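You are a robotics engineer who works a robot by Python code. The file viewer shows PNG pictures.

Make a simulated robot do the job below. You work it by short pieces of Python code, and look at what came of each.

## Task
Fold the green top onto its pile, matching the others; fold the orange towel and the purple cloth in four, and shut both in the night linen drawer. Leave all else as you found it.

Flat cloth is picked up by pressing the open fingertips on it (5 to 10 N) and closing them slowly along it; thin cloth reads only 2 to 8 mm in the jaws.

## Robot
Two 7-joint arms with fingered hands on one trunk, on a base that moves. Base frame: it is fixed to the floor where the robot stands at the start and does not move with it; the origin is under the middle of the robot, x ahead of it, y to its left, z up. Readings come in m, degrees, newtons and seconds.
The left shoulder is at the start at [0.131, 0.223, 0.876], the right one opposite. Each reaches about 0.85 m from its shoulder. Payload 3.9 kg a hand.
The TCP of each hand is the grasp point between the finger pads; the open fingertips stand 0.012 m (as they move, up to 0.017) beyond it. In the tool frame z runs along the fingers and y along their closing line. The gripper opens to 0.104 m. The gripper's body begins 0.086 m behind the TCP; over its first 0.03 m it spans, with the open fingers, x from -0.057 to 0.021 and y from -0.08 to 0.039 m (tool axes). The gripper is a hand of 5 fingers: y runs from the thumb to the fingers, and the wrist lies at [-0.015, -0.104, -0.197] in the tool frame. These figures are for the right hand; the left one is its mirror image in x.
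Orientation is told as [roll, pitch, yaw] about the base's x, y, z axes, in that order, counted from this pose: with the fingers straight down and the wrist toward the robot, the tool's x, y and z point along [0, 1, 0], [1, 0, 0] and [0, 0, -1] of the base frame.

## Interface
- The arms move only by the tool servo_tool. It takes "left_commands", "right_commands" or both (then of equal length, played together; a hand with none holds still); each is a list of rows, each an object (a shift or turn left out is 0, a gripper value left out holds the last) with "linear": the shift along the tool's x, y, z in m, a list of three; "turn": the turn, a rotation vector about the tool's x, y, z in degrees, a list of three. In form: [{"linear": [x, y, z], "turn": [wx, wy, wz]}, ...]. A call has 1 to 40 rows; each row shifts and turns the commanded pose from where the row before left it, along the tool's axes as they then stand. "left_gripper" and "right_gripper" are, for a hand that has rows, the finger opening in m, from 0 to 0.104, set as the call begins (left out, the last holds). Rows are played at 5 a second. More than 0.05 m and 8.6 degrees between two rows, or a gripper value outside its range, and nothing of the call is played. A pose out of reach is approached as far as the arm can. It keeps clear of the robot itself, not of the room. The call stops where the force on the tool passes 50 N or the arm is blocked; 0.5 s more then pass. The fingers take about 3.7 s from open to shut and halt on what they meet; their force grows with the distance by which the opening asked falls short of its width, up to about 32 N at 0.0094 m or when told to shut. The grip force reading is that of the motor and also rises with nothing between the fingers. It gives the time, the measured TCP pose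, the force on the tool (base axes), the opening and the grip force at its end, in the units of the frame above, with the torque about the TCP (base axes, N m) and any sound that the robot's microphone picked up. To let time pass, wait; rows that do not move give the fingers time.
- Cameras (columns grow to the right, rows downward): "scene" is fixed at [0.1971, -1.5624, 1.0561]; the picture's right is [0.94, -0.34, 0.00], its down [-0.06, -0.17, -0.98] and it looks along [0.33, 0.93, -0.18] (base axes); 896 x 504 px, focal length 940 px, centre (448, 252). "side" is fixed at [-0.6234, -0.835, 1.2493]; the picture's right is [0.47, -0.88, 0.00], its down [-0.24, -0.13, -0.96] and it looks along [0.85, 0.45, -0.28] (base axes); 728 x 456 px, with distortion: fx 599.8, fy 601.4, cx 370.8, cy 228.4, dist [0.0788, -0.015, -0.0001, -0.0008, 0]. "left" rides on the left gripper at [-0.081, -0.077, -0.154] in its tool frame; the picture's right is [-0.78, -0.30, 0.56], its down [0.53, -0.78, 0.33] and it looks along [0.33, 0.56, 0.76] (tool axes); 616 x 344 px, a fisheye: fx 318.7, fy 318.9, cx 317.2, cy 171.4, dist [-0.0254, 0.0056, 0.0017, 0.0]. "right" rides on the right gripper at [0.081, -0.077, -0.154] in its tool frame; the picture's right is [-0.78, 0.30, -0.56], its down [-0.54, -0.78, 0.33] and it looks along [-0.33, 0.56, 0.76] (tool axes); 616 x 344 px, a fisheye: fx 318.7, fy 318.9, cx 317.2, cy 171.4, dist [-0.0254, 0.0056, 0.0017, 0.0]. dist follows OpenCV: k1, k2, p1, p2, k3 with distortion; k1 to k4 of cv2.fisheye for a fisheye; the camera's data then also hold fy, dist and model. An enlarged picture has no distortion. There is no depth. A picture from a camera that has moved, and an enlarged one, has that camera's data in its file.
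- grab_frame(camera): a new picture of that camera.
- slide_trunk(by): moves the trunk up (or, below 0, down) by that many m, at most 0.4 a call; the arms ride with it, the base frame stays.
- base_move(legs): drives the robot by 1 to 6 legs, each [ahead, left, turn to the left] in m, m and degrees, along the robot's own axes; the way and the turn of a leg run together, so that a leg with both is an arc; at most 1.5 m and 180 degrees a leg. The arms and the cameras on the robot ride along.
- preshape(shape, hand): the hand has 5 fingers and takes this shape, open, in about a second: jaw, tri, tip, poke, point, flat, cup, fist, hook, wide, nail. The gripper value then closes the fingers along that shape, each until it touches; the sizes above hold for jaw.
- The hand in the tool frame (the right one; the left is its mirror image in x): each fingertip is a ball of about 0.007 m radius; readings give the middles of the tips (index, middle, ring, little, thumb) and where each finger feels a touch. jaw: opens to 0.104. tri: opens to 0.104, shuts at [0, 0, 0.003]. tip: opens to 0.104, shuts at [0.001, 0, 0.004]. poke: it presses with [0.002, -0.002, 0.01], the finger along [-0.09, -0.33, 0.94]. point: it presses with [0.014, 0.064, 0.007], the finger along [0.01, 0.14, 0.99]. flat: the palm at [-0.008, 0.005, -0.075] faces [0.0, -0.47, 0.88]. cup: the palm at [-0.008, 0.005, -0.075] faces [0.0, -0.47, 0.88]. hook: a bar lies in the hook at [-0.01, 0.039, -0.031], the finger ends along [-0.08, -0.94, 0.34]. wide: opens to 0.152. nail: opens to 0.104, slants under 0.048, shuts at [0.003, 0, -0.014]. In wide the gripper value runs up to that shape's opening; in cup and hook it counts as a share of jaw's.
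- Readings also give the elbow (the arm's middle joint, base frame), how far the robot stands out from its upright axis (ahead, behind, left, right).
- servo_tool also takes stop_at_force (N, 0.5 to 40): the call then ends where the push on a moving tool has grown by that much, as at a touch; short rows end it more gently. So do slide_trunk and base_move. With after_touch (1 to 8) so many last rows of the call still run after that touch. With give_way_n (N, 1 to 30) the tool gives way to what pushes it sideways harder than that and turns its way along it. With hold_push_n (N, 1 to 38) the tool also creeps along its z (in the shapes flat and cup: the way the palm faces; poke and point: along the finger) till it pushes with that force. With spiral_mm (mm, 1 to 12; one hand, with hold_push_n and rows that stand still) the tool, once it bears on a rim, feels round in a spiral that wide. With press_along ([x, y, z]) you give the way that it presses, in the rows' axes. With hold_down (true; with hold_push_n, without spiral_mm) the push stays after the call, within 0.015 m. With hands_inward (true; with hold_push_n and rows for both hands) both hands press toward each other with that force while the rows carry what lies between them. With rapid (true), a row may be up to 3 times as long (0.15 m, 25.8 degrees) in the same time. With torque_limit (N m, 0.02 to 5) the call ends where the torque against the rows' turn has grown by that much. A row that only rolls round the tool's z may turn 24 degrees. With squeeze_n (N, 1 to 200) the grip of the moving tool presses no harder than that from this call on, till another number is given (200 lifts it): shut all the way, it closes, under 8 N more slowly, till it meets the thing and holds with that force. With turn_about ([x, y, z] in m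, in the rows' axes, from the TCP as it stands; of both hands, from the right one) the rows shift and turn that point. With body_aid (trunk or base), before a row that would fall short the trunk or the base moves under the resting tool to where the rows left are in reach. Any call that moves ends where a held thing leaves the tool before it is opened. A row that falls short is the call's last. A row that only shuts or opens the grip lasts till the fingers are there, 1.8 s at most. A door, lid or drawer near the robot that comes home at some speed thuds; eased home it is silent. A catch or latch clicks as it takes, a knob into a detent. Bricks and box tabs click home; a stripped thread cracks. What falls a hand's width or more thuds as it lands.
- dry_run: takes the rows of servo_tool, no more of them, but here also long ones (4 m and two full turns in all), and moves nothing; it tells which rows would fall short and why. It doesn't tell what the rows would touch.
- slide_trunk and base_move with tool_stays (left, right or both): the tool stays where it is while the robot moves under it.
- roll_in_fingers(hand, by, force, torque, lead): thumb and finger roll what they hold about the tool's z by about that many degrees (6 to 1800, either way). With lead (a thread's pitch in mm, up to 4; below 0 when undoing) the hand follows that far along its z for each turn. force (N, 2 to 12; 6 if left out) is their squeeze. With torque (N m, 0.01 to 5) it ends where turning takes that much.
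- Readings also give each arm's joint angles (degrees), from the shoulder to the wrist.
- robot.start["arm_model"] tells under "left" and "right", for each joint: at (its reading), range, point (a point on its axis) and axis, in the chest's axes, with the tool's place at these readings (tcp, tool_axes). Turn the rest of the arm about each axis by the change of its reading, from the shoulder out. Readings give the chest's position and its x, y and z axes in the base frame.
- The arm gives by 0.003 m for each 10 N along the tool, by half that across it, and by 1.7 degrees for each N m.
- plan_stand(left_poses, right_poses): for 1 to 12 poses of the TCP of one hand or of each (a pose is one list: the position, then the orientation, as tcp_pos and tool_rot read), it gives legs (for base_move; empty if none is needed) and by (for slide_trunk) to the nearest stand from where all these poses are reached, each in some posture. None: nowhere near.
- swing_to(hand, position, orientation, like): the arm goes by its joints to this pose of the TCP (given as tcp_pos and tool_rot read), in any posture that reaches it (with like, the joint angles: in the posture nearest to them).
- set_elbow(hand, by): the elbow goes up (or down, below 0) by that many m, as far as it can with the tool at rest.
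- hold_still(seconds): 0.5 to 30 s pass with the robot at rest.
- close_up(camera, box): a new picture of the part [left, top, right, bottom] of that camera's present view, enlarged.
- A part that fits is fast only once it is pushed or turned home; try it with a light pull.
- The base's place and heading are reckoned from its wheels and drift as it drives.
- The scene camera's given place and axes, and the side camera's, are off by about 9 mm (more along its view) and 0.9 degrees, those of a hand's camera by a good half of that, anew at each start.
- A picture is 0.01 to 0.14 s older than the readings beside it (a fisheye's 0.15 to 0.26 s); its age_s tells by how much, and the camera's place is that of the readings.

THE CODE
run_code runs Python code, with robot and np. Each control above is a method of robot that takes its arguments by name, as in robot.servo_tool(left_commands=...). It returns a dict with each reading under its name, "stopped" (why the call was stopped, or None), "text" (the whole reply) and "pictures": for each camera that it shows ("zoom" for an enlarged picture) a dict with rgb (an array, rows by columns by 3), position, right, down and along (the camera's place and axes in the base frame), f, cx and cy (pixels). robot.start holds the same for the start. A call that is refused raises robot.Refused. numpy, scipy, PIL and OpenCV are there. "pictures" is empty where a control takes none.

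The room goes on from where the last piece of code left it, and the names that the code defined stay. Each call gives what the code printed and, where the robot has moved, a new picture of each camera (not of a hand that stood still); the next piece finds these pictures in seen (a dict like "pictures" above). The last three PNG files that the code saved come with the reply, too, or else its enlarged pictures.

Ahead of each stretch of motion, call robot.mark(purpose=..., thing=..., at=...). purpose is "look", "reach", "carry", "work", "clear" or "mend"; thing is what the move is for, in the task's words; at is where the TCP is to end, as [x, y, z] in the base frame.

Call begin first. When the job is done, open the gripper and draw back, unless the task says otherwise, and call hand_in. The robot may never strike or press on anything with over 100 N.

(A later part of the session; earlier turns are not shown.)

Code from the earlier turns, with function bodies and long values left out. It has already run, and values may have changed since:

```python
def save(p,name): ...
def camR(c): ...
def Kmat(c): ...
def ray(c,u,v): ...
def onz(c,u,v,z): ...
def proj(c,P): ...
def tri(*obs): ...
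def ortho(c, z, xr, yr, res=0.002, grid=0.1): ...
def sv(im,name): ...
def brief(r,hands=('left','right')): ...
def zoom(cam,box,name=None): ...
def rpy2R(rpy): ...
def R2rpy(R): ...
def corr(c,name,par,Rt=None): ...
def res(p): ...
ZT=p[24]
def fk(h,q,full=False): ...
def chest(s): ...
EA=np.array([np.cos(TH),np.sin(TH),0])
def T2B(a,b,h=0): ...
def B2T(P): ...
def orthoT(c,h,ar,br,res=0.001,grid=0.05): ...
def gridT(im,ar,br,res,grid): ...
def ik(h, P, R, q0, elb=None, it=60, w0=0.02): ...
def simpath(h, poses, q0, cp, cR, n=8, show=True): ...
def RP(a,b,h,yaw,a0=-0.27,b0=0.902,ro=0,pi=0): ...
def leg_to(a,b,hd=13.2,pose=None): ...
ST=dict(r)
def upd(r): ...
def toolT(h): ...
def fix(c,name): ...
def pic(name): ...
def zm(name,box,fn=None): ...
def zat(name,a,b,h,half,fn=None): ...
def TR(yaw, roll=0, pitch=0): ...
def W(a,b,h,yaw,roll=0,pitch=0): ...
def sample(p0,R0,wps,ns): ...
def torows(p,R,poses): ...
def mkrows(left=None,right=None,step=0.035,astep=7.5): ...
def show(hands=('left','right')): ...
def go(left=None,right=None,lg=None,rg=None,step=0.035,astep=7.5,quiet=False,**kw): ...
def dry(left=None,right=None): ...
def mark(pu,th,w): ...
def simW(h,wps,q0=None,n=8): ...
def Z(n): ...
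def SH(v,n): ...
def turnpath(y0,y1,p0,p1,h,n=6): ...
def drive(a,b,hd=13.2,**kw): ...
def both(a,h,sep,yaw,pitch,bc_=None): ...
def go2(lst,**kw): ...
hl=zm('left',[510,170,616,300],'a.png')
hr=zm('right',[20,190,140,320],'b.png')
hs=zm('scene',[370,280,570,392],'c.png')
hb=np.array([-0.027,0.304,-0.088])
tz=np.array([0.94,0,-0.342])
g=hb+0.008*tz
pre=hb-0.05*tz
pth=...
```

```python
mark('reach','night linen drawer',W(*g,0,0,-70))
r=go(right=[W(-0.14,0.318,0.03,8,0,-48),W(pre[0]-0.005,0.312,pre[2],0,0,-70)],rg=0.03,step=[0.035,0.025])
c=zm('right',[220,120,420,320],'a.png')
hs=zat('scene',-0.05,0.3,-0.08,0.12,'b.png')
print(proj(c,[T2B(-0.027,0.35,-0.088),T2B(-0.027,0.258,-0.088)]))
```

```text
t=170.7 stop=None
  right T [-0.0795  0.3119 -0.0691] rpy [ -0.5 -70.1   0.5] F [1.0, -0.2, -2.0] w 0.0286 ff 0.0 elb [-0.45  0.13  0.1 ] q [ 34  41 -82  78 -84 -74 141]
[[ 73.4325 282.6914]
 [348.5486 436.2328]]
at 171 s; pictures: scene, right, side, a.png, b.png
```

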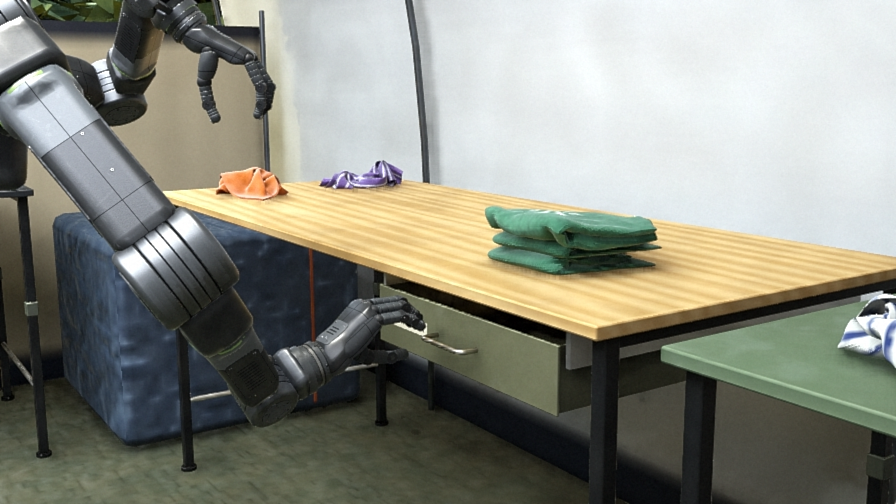

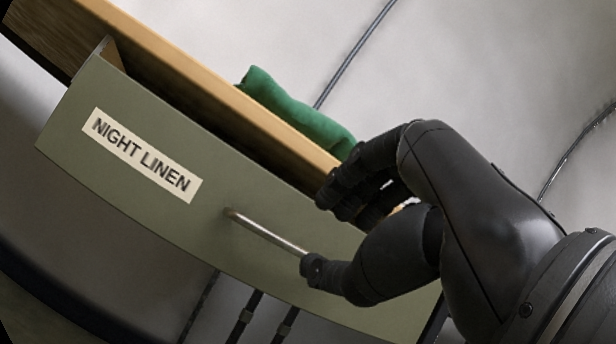

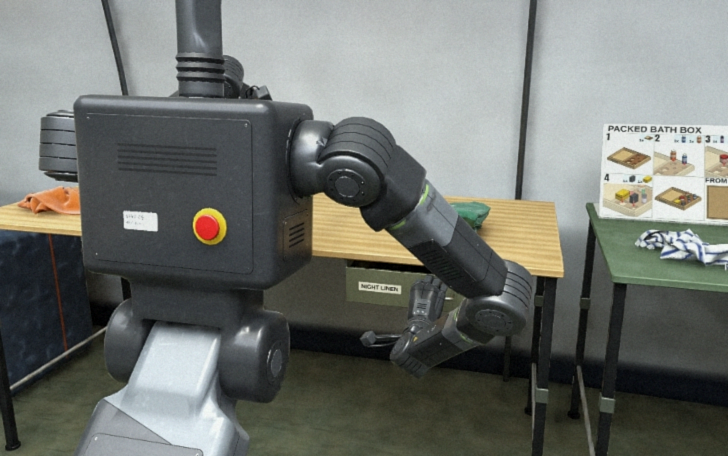

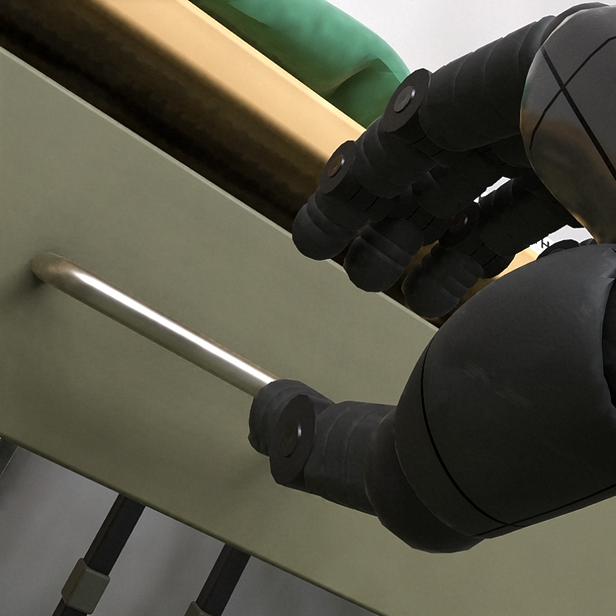

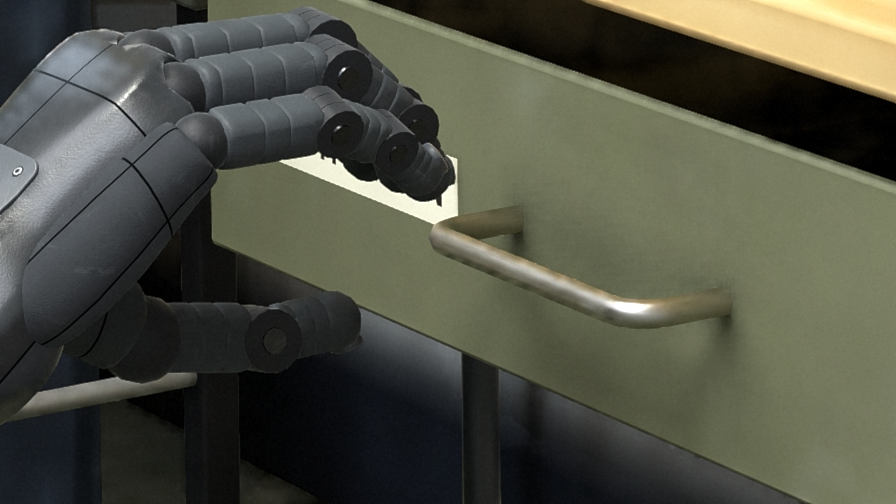

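```python
r=go(right=[W(g[0],0.317,g[2],0,0,-70)],step=0.008,stop_at_force=6)
r=upd(robot.servo_tool(right_commands=Z(7),right_gripper=0.0)); show(['right']); print(r['right_fingertips'],r.get('right_touch'))
hs=zat('scene',-0.05,0.3,-0.08,0.12,'b.png')
```

```text
t=173.8 stop=None
  right T [-0.0193  0.3169 -0.0904] rpy [ -0.4 -70.    0.4] F [1.0, 0.0, -2.1] w 0.0286 ff 0.0 elb [-0.42  0.18  0.09] q [ 38  32 -82  60 -86 -69 150]
t=176.1 stop=None
  right T [-0.0175  0.3164 -0.0916] rpy [ -2.7 -70.    2.3] F [5.6, 1.6, -1.9] w 0.0 ff 32.1 elb [-0.42  0.18  0.09] q [ 38  32 -82  60 -86 -69 149]
[[0.0065, 0.0024, 0.0035], [-0.0106, 0.0011, 0.0022], [-0.028, 0.0042, -0.0004], [-0.0438, 0.0071, -0.0126], [-0.0002, -0.0029, 0.0016]] [[0.0052, 0.0028, -0.0031], None, [-0.0277, 0.0028, -0.0061], [-0.0428, 0.0037, -0.0096], [0.0011, -0.0017, -0.0038]]
at 176 s; pictures: scene, right, side, b.png
```

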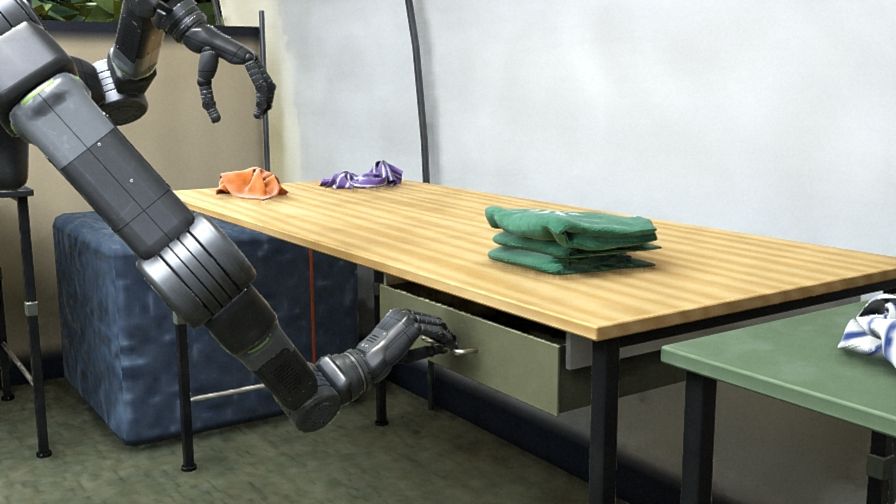

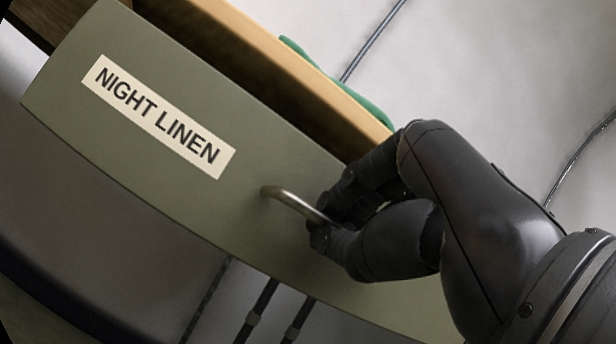

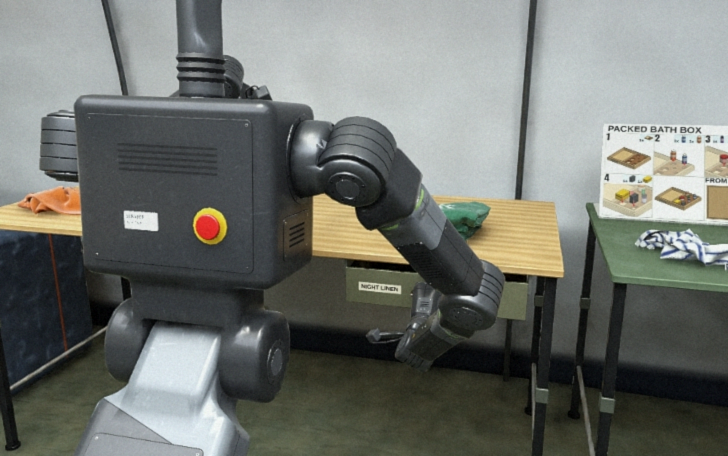

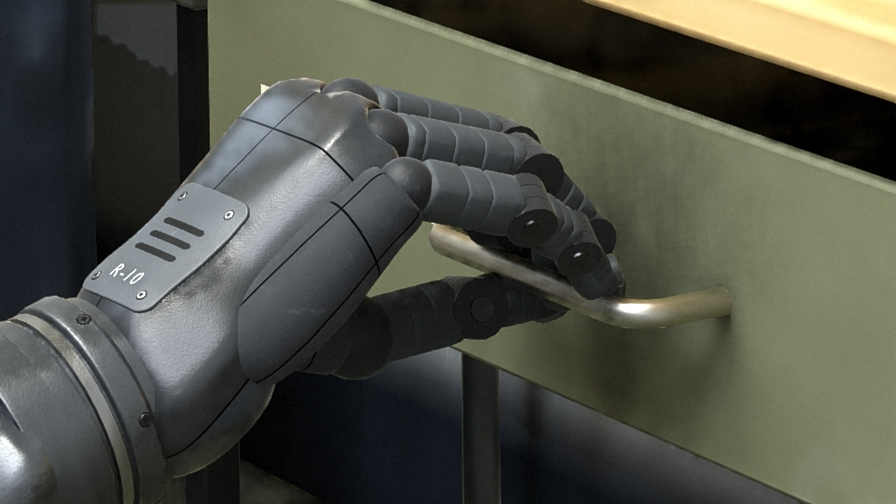

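```python
mark('work','night linen drawer',W(-0.30,0.316,-0.091,0,0,-70))
p,R=toolT('right')
r=go(right=[(p-0.05*EA,R)],step=0.007,give_way_n=10); print([l for l in r['text'].split('\n') if 'sound' in l or 'click' in l])
if not r['stopped']:
    p,R=toolT('right')
    r=go(right=[(p-0.15*EA,R)],step=0.012,give_way_n=10)
```

```text
t=178.1 stop=None
  right T [-0.067   0.316  -0.0915] rpy [ -1.9 -69.9   1.6] F [8.4, 2.4, -1.7] w 0.0 ff 31.7 elb [-0.45  0.15  0.09] q [ 34  37 -82  71 -86 -73 144]
[]
t=181.2 stop=None
  right T [-0.2156  0.315  -0.0916] rpy [ -2.  -70.1   1.6] F [8.8, 0.1, -1.9] w 0.0 ff 32.0 elb [-0.52  0.11  0.1 ] q [ 18  46 -83  90 -93 -87 136]
at 181 s; pictures: scene, right, side
```

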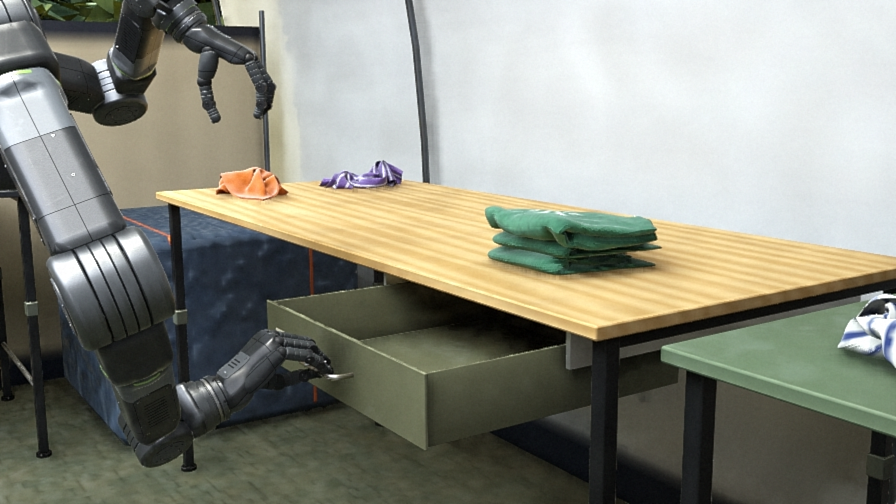

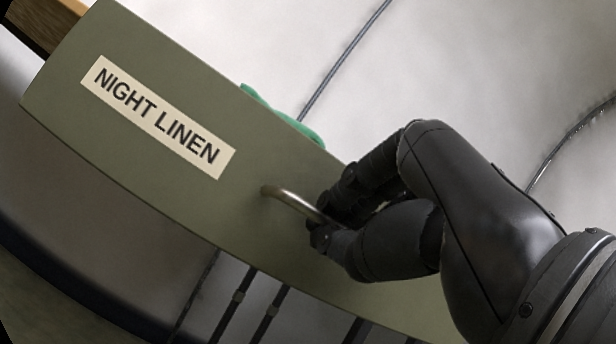

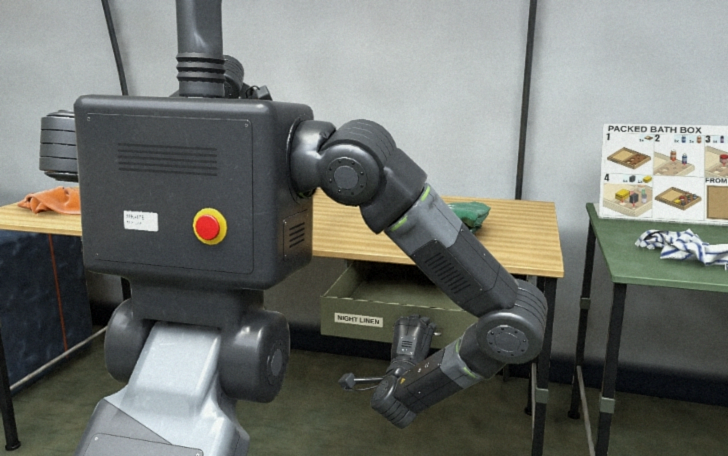

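```python
p,R=toolT('right')
r=go(right=[(p-0.135*EA,R)],step=0.005,stop_at_force=8)
print(r['text'][:300])
```

```text
t=187.0 stop=None
  right T [-0.3505  0.3143 -0.0916] rpy [ -2.1 -70.2   1.6] F [9.1, -0.6, -2.2] w 0.0 ff 32.5 elb [-0.58  0.1   0.1 ] q [   6   49  -89   95 -102 -101  132]
t: 187.0
left_tcp_pos: [0.4076, -0.0833, 1.016]
left_tool_rot: [0.1, -5.0, -18.9]
left_contact_force: [-0.3, -0.3, 0.3]
left_moment: [0.05, -0.01, 0.03]
left_grip_width: 0.0499
left_finger_force: 0.2
left_shape: jaw
left_fingertips: [[-0.0059, 0.032, 0.0044], [0.011, 0.0317, 0.0039], [0.0278, 0.0323
at 187 s; pictures: scene, right, side
```

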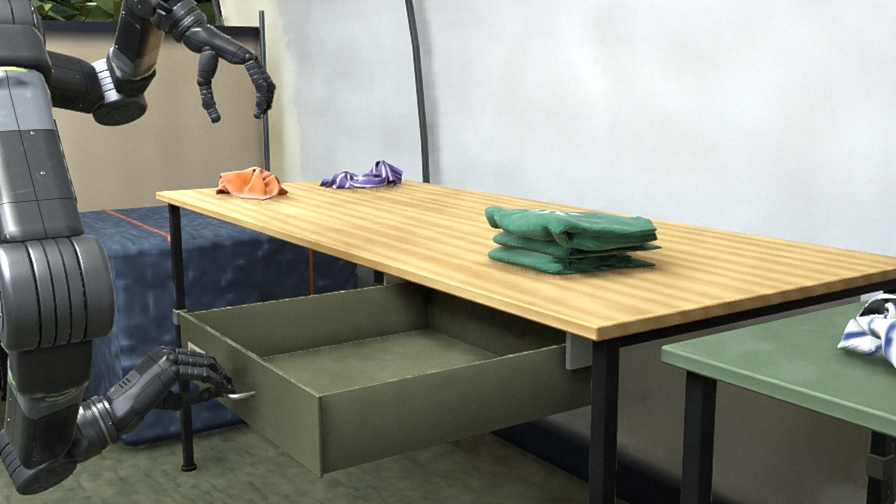

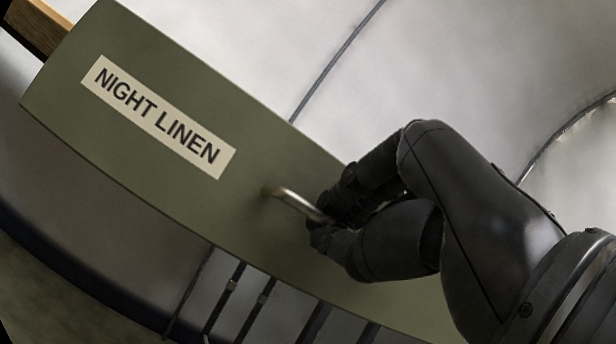

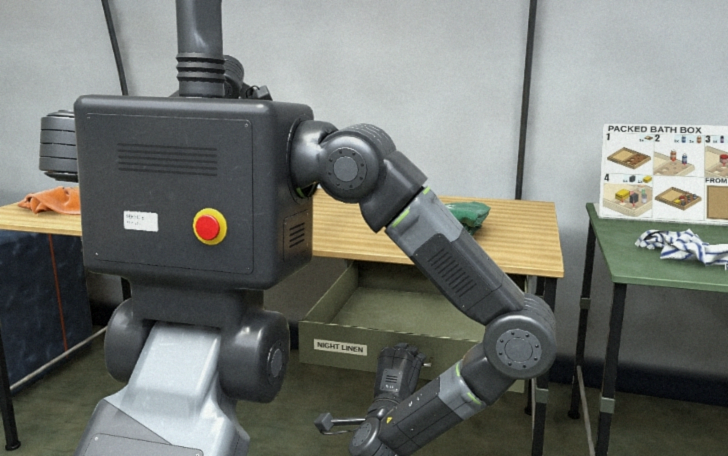

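```python
mark('clear','night linen drawer',W(-0.25,0.36,0.25,30,0,-5))
p,R=toolT('right')
r=upd(robot.servo_tool(right_commands=Z(6),right_gripper=0.032))
pth=[(p-0.04*R[:,2],R),W(-0.385,0.30,0.0,2,0,-64),W(-0.31,0.31,0.12,10,0,-42),W(-0.22,0.36,0.25,30,0,-5)]
_=simW('right',pth)
r=go(right=pth,step=[0.014,0.03,0.035,0.035],rg=0.05)
```

```text
right [-0.39  0.31 -0.08] q [  -9   50  -75   98 -111  -97  132] err 0.000 0.0 elb [-0.63  0.09  0.11] wr [-0.61  0.3  -0.11]
right [-0.38  0.3   0.  ] q [ -17   65  -68  121 -108  -89  126] err 0.000 0.0 elb [-0.63  0.04  0.18] wr [-0.61  0.28 -0.01]
right [-0.31  0.31  0.12] q [ -3 103 -57 143 -62 -69 120] err 0.115 15.3 elb [-0.56  0.01  0.39] wr [-0.49  0.2   0.16]
right [-0.22  0.36  0.25] q [  1 146   0 133  26   8 117] err 0.181 13.2 elb [-0.54  0.15  0.6 ] wr [-0.32  0.26  0.42]
t=193.1 stop=None
  right T [-0.3471  0.3044  0.0658] rpy [  1.4 -51.7   5.9] F [0.6, -0.1, -1.7] w 0.0475 ff 0.0 elb [-0.58  0.01  0.27] q [  3  83 -83 144 -89 -80 120]
  !! right short by 0.231 t: 193.1
left_tcp_pos: [0.4068, -0.0836, 1.0164]
left_tool_rot: [0.2, -5.0, -18.9]
left_contact_force: [-0.1, -0.2, 0.3]
left_moment: [0.04, 0.02, 0.01]
left_grip_width: 0.0499
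left_finger_force: 0.2
left_shape: jaw
left_fingertips: [[-0.0059, 0.032, 0.0044], [0.011, 0.0317, 0.0039], [0.0278, 0.0323, -0.0001], [0.0417, 0.0351, -0.0118], [-0.0001, -0.033, 0.0029]]
left_joint angles: [81.0, 31.2, -5
at 193 s; pictures: scene, right, side
```

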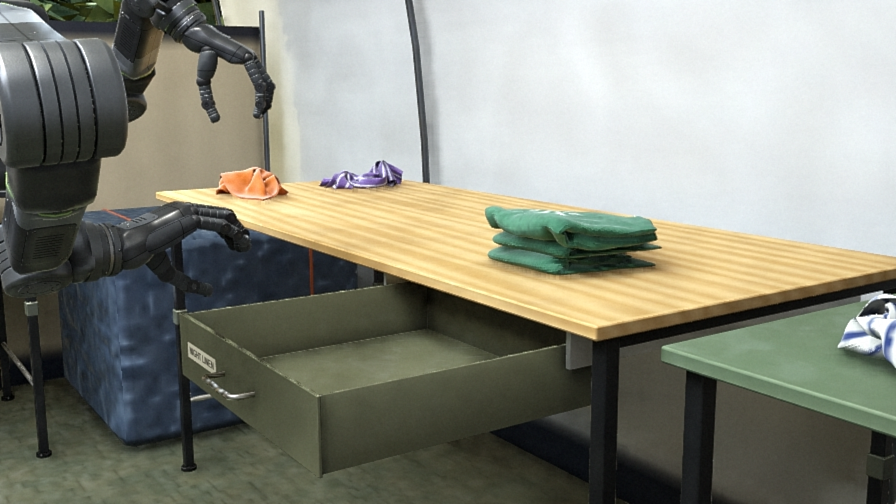

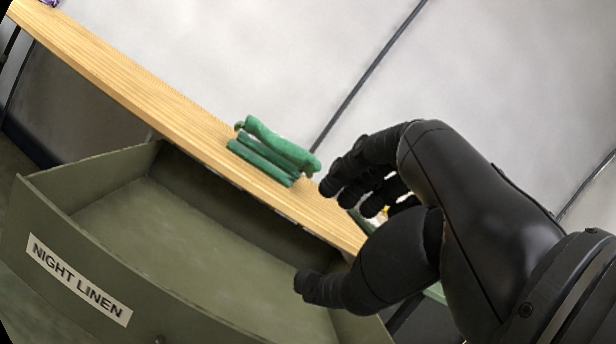

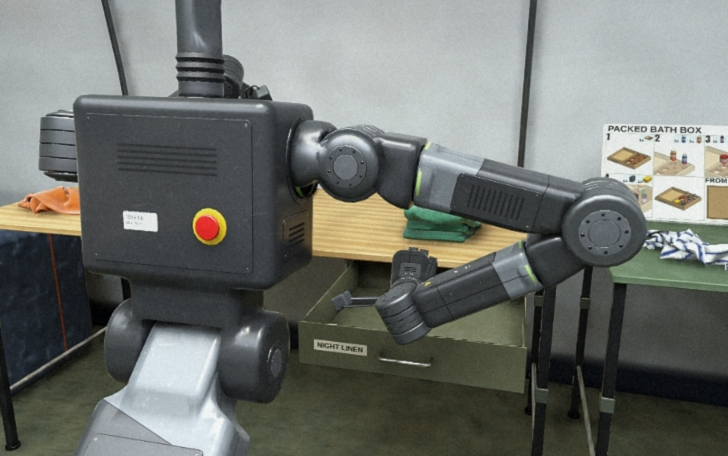

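```python
pth=[W(-0.18,0.35,0.11,12,0,-35),W(-0.17,0.38,0.24,30,0,-5)]
_=simW('right',pth)
r=go(right=pth)
```

```text
right [-0.18  0.35  0.11] q [ 36  72 -58 142  -9 -55  80] err 0.044 0.0 elb [-0.51  0.03  0.23] wr [-0.37  0.29  0.21]
right [-0.17  0.38  0.24] q [ 82  58 -54 124  75 -79  33] err 0.000 0.0 elb [-0.4   0.06  0.3 ] wr [-0.27  0.31  0.43]
t=193.7 stop=None
  right T [-0.3415  0.3053  0.0658] rpy [  1.4 -51.7   5.9] F [0.4, 0.3, -1.6] w 0.0475 ff 0.1 elb [-0.58  0.01  0.27] q [  4  82 -82 144 -88 -80 120]
  !! right short by 0.256 t: 193.7
left_tcp_pos: [0.4069, -0.0836, 1.0164]
left_tool_rot: [0.2, -5.0, -18.9]
left_contact_force: [0.0, -0.2, 0.3]
left_moment: [0.04, 0.02, 0.01]
left_grip_width: 0.0499
left_finger_force: 0.1
left_shape: jaw
left_fingertips: [[-0.0059, 0.032, 0.0044], [0.011, 0.0317, 0.0039], [0.0278, 0.0323, -0.0001], [0.0417, 0.0351, -0.0118], [-0.0001, -0.033, 0.0029]]
left_joint angles: [81.0, 31.2, -53
at 194 s; pictures: scene, right, side
```

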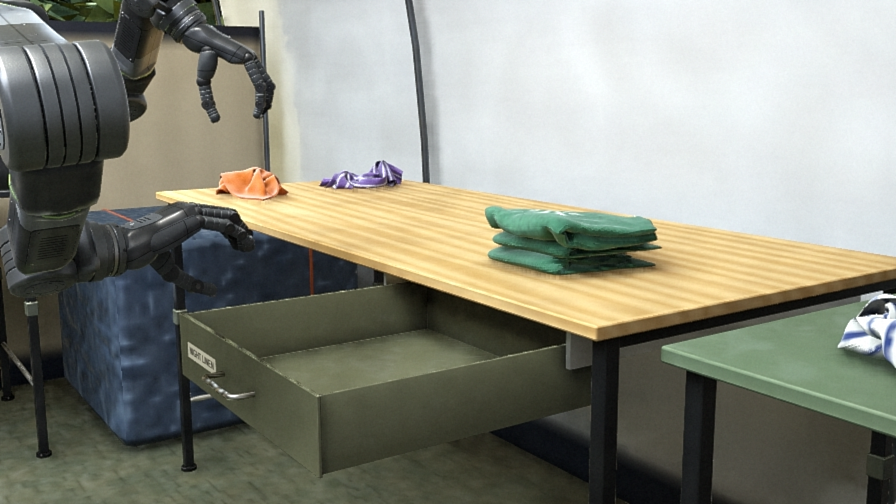

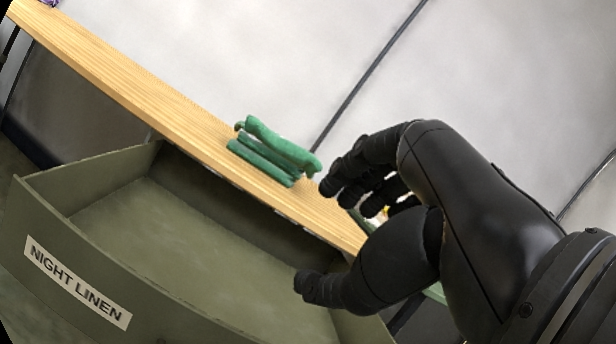

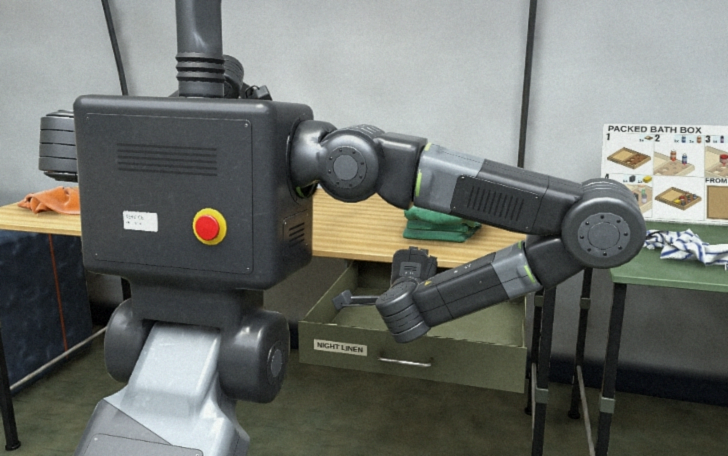

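```python
def okrows(left=None,right=None):
    rows=mkrows(left,right,step=0.08,astep=15); n=len(next(iter(rows.values())))
    if n>40: rows=mkrows(left,right,step=0.3,astep=60)
    t=robot.dry_run(**rows)['text']
    ok='fall short' not in t
    if not ok: print('DRY:',t[:600])
    return ok
_go=go
def go(left=None,right=None,check=True,**kw):
    if check and not okrows(left,right): raise RuntimeError('out of reach')
    return _go(left=left,right=right,**kw)
pth=[W(-0.17,0.32,0.06,6,0,-50),W(-0.13,0.38,0.24,30,0,-5)]
r=go(right=pth)
```

```text
t=196.8 stop=None
  right T [-0.1289  0.38    0.24  ] rpy [ 0.1 -5.  30.1] F [0.1, 0.2, -0.3] w 0.0475 ff 0.0 elb [-0.38  0.07  0.32] q [ 88  56 -62 117  76 -75  30]
at 197 s; pictures: scene, right, side
```

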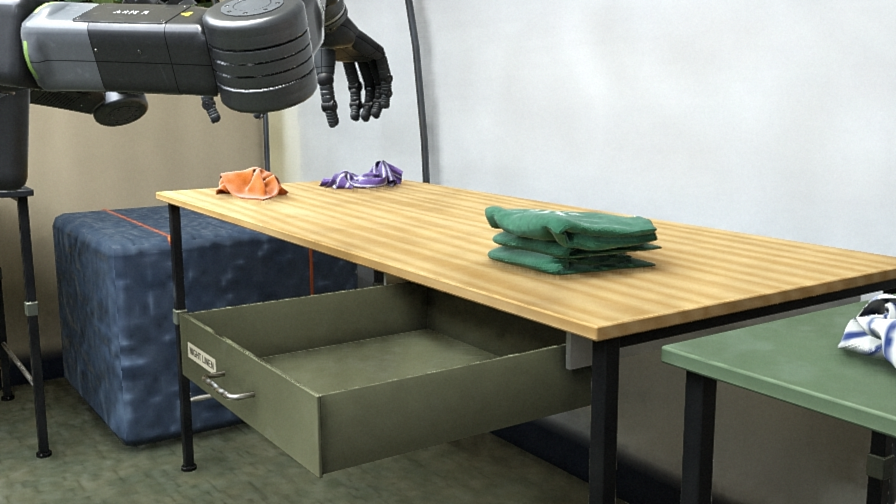

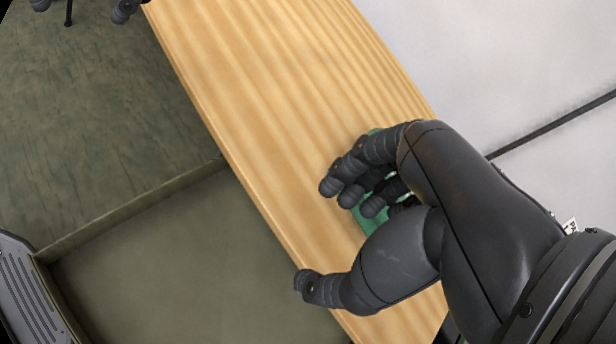

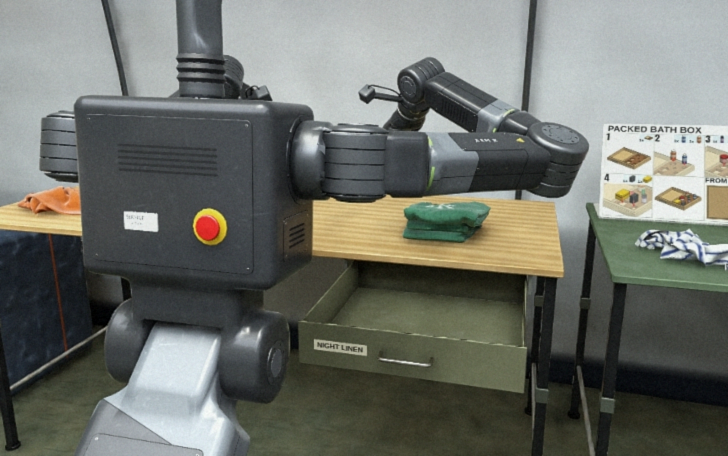

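```python
mark('reach','orange towel',W(0.15,1.36,0.24,-30))
r=drive(-0.30,1.32); show()
zat('right',0.2,1.48,0.02,0.2,'a.png'); zat('scene',0.2,1.48,0.03,0.2,'b.png')
sv(orthoT(pic('right'),0.01,(-0.05,0.72),(0.9,1.75)),'c.png')
```

```text
base [-0.299   1.3029] 12.5 None
t=201.6 stop=None
  left T [0.114  1.3383 0.2391] rpy [  0.1  -5.  -32.8] F [-0.2, -0.3, 0.4] w 0.0499 ff 0.0 elb [0.02 1.68 0.27] q [ 81  31 -53 128  62 -97  50]
  right T [0.1851 1.1206 0.239 ] rpy [ 0.1 -5.  29.2] F [0.1, 0.4, -0.4] w 0.0475 ff 0.0 elb [-0.07  0.81  0.31] q [ 88  56 -62 117  75 -75  30]
at 202 s; pictures: scene, right, left, side, a.png, b.png, c.png
```

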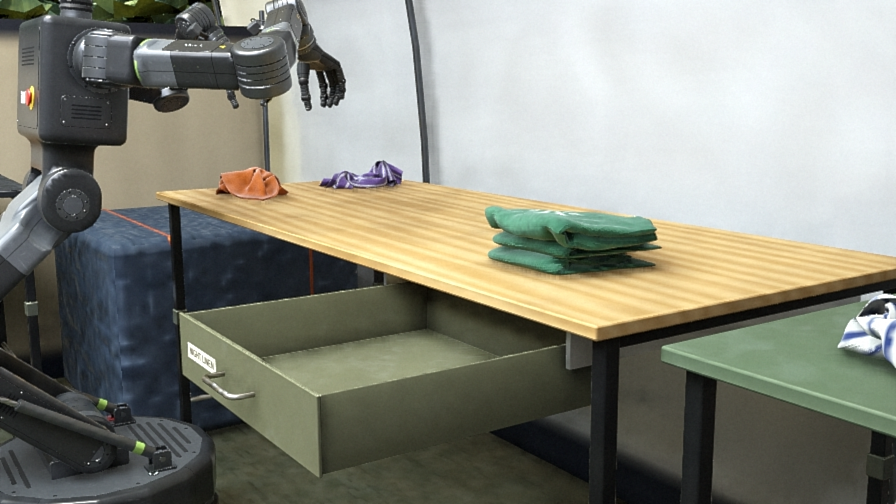

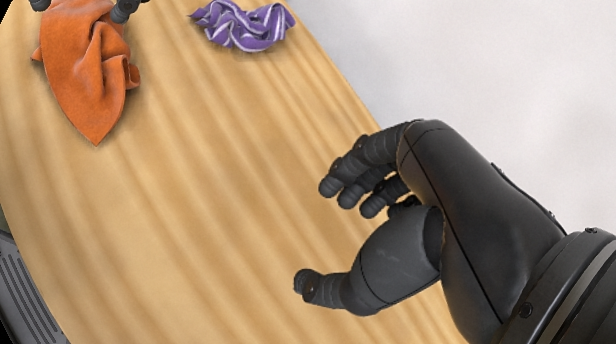

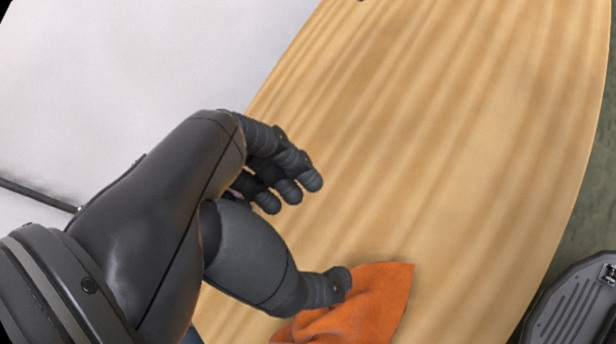

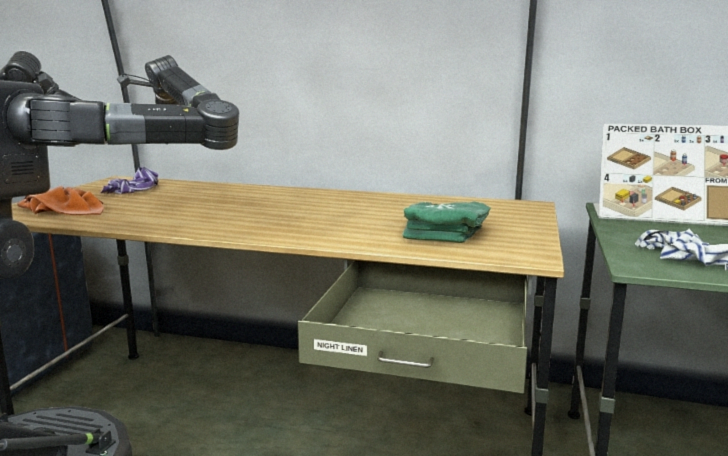

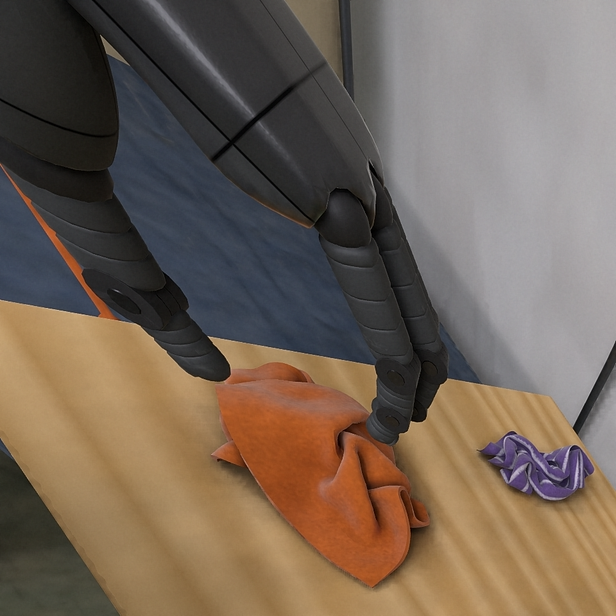

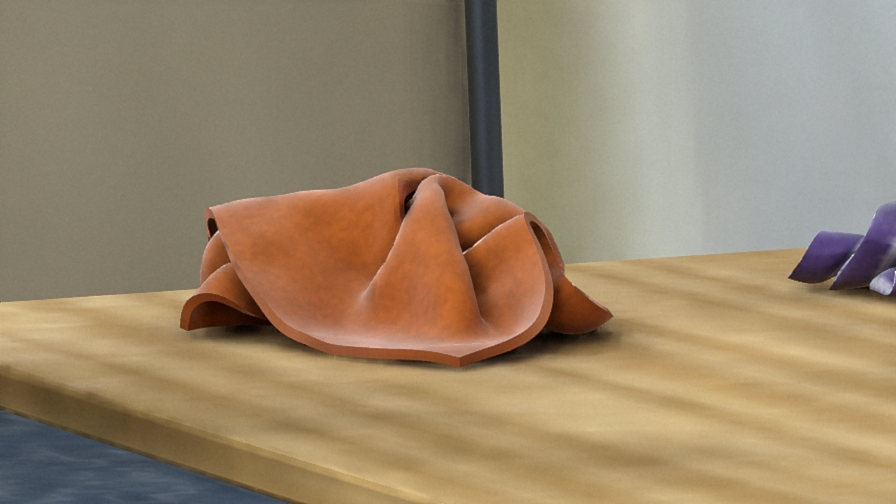

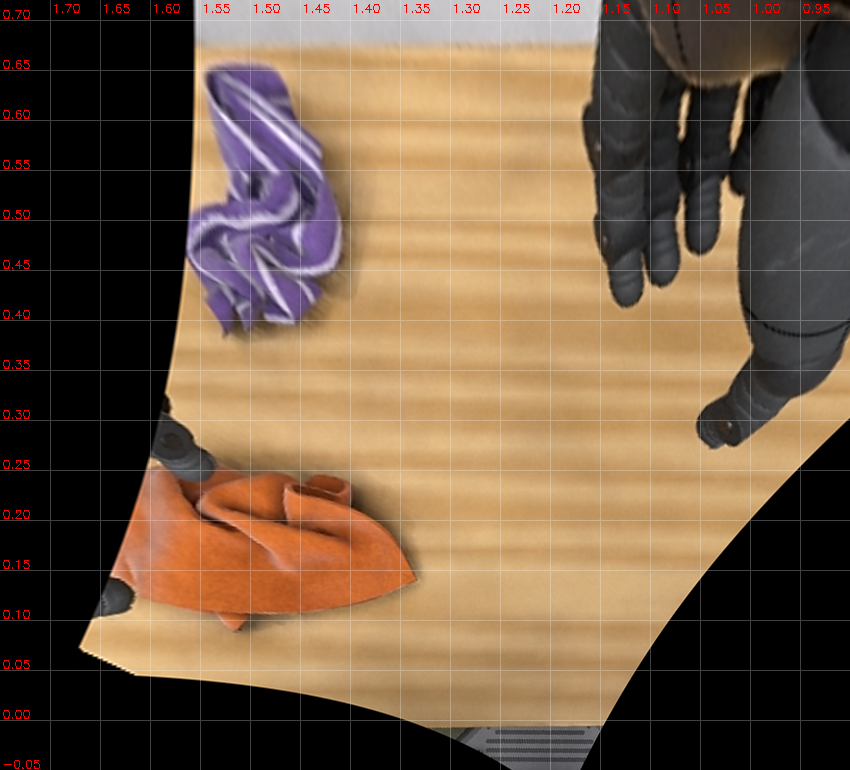

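```python
zo_s=zm('side',[5,165,120,237],'a.png')
zo_r=zm('right',[10,0,170,160],'b.png')
zo_l=zm('left',[260,230,440,344],'c.png')
```

```text
at 202 s; pictures: a.png, b.png, c.png
```

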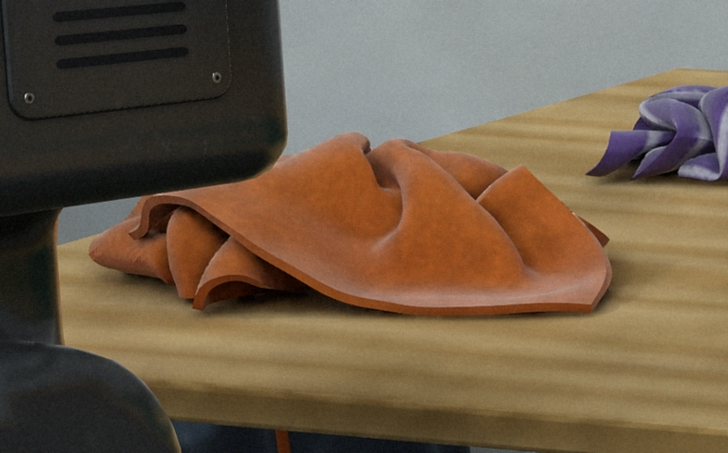

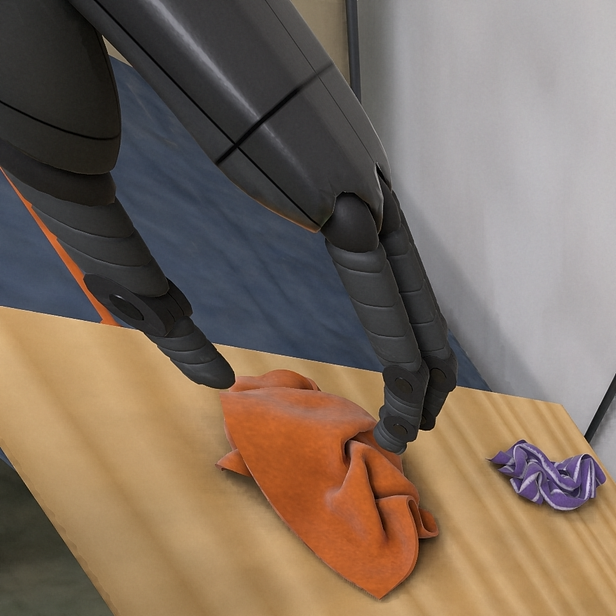

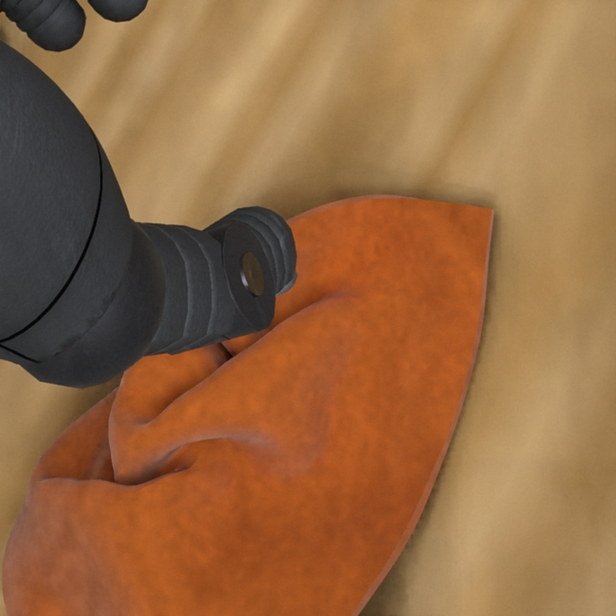

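```python
mark('reach','orange towel',W(0.15,1.352,0.015,68))
r=go(left=[W(0.09,1.63,0.16,-40,0,0)],right=[W(0.145,1.335,0.07,68)],lg=0.06,rg=0.055)
zo_l=zat('left',0.15,1.55,0.03,0.13,'a.png')
zo_r=zat('right',0.16,1.42,0.02,0.13,'b.png')
sv(orthoT(pic('left'),0.025,(0,0.35),(1.3,1.75),0.0006),'c.png')
```

```text
t=204.6 stop=None
  left T [0.089  1.6287 0.1596] rpy [  0.   0. -40.] F [-0.1, -0.2, 0.4] w 0.0588 ff 0.0 elb [-0.25  1.85  0.35] q [ 46  93 -37 124  99 -56  -9]
  right T [0.1443 1.3344 0.0715] rpy [ 0.2  0.2 68. ] F [0.0, 0.2, -0.2] w 0.0541 ff 0.0 elb [0.02 0.95 0.23] q [ 75  26 -76 104  69 -62   7]
at 205 s; pictures: scene, right, left, side, a.png, b.png, c.png
```

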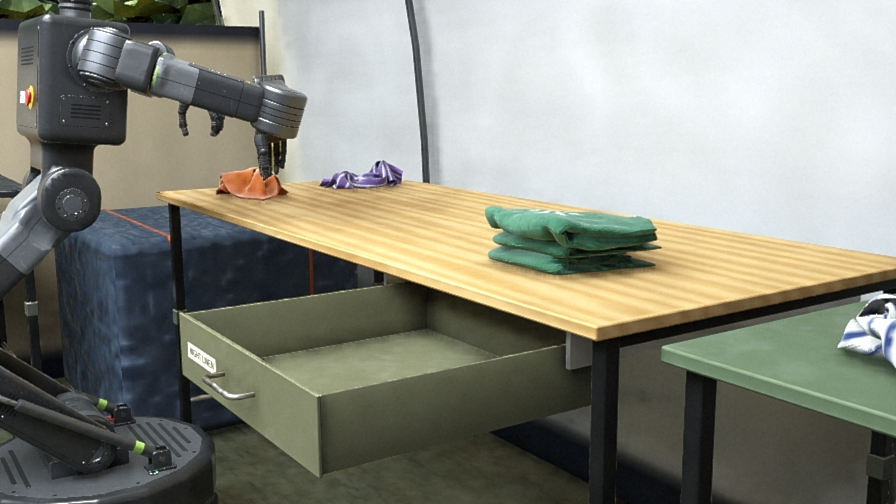

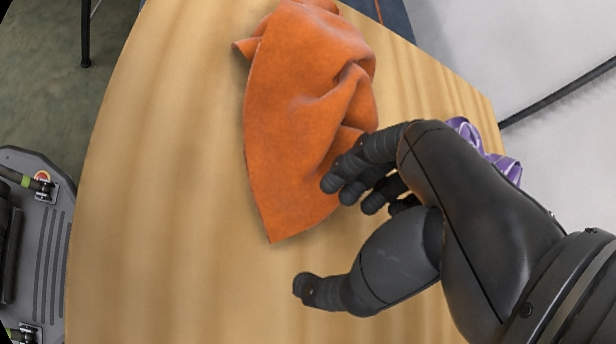

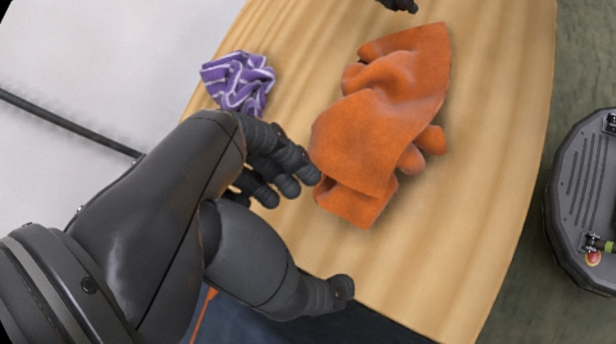

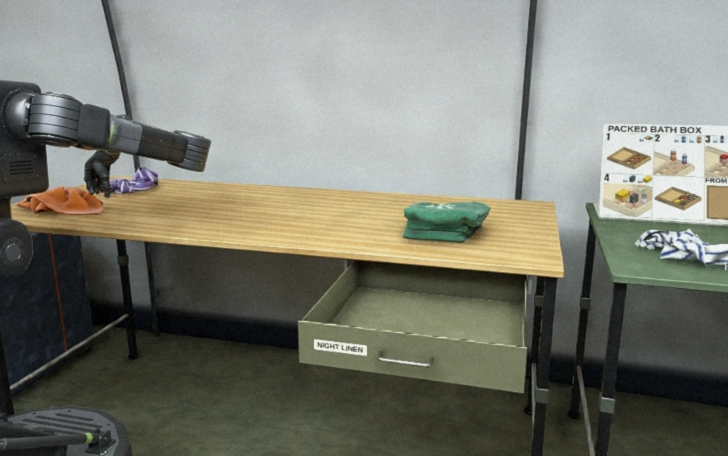

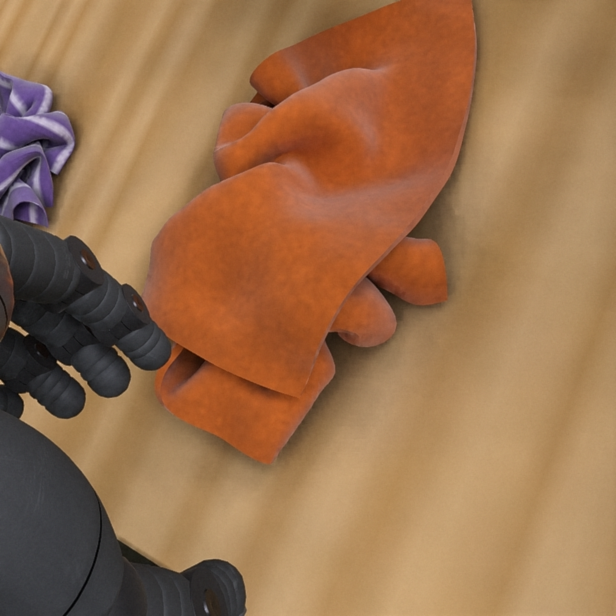

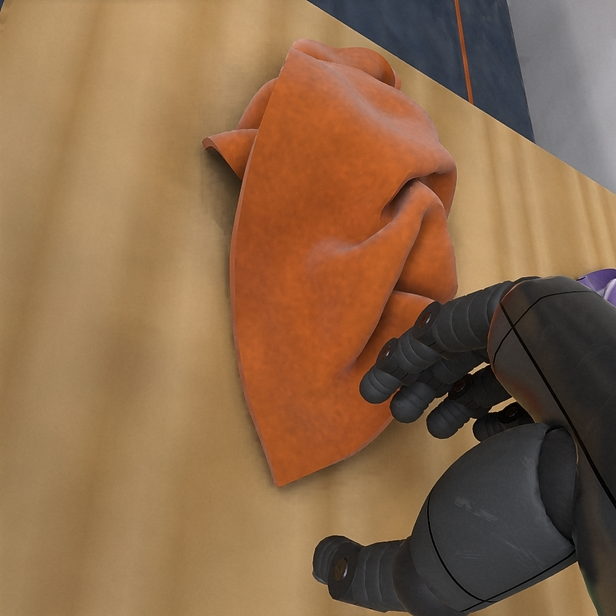

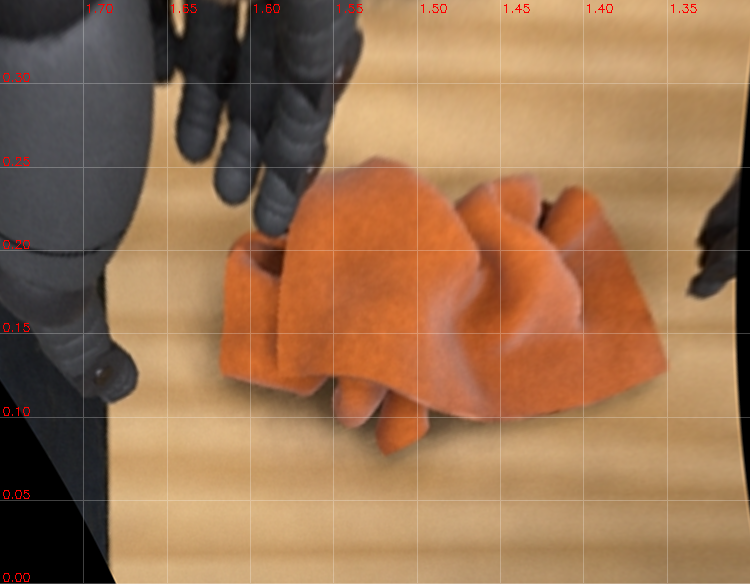

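```python
for n,ob in dict(A=[(zo_r,280,486),(zo_s,595,308)],C=[(zo_l,446,302),(zo_r,204,146),(zo_s,197,308)],B=[(zo_l,302,397),(zo_s,132,235)],crest=[(zo_l,335,315),(zo_s,165,195)],low=[(zo_l,270,464),(zo_s,90,252)]).items():
    P,e=tri(*ob); print(n,B2T(P),e)
print('A r',B2T(onz(zo_r,280,486,ZT+0.004)),'A s',B2T(onz(zo_s,595,310,ZT+0.002)),'C',B2T(tri((zo_l,446,302),(zo_r,204,146))[0]))
zm('left',[330,130,430,230],'a.png'); zm('side',[15,185,65,217],'b.png');
```

```text
A [0.1444 1.3374 0.0035] [0.0021, 0.0021]
C [0.0872 1.5152 0.0046] [0.0038, 0.0045, 0.0012]
B [0.1215 1.5828 0.0279] [0.0006, 0.0006]
crest [0.1091 1.547  0.0531] [0.0002, 0.0002]
low [0.1298 1.6179 0.0151] [0.0005, 0.0005]
A r [0.1457 1.3358 0.004 ] A s [0.1433 1.3394 0.002 ] C [0.0877 1.5146 0.0042]
at 205 s; pictures: a.png, b.png
```

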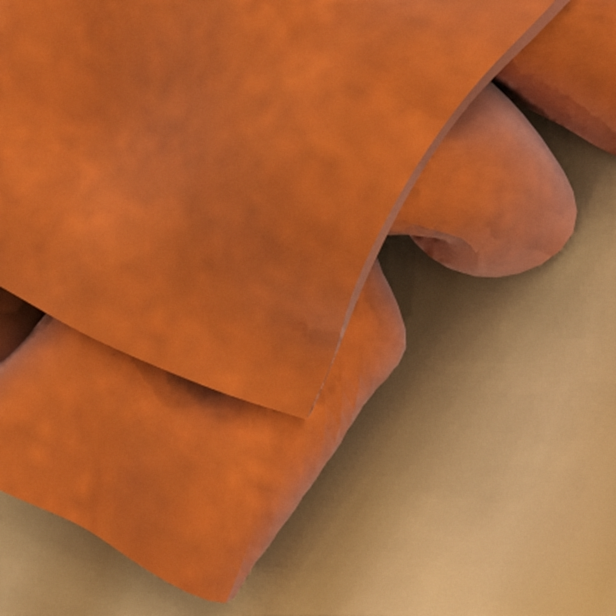

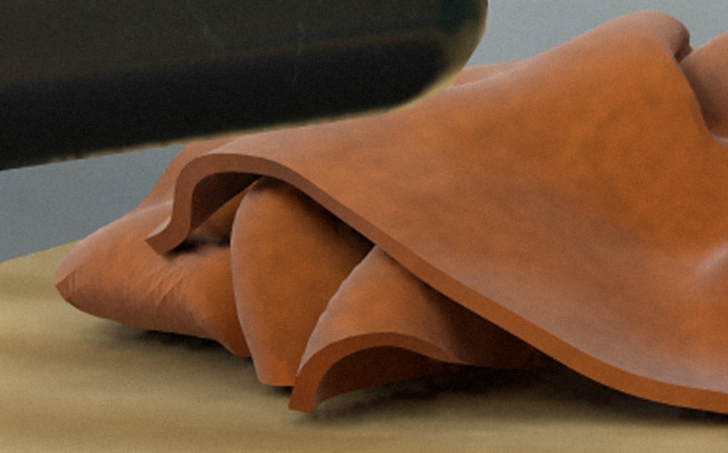

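```python
mark('reach','orange towel',W(0.144,1.56,0.055,-10,0,-45))
r=go(left=[W(0.085,1.585,0.095,-18,0,-35),W(0.10,1.567,0.058,-10,0,-45)],right=[W(0.149,1.344,0.05,58,0,-4),W(0.149,1.346,0.028,55,0,-4)],lg=0.04,rg=0.045,step=[0.025,0.015])
zl3=zm('left',[230,120,430,320],'a.png'); zs3=zm('side',[10,175,80,219],'b.png')
p,R=toolT('left'); print([B2T(p+R@np.array(t)) for t in ST['left_fingertips']])
print(proj(zl3,[T2B(0.1215,1.5828,0.028),T2B(0.109,1.547,0.053)]))
```

```text
t=207.1 stop=None
  left T [0.1005 1.5666 0.0581] rpy [ -0.3 -45.1  -9.8] F [-0.4, 0.0, 1.0] w 0.0404 ff 0.1 elb [-0.2   1.85  0.3 ] q [  76   82 -126  136  -58  -61  123]
  right T [0.1492 1.3465 0.0277] rpy [-0.1 -4.  55.4] F [0.1, 0.4, -0.5] w 0.0447 ff 0.0 elb [0.   0.95 0.19] q [ 68  25 -78 106  50 -58  24]
[array([0.1208, 1.5567, 0.0741]), array([0.1233, 1.5737, 0.074 ]), array([0.1252, 1.5906, 0.0779]), array([0.1203, 1.606 , 0.0877]), array([0.0834, 1.5697, 0.0359])]
[[278.6132 407.4926]
 [339.271  267.197 ]]
at 207 s; pictures: scene, right, left, side, a.png, b.png
```

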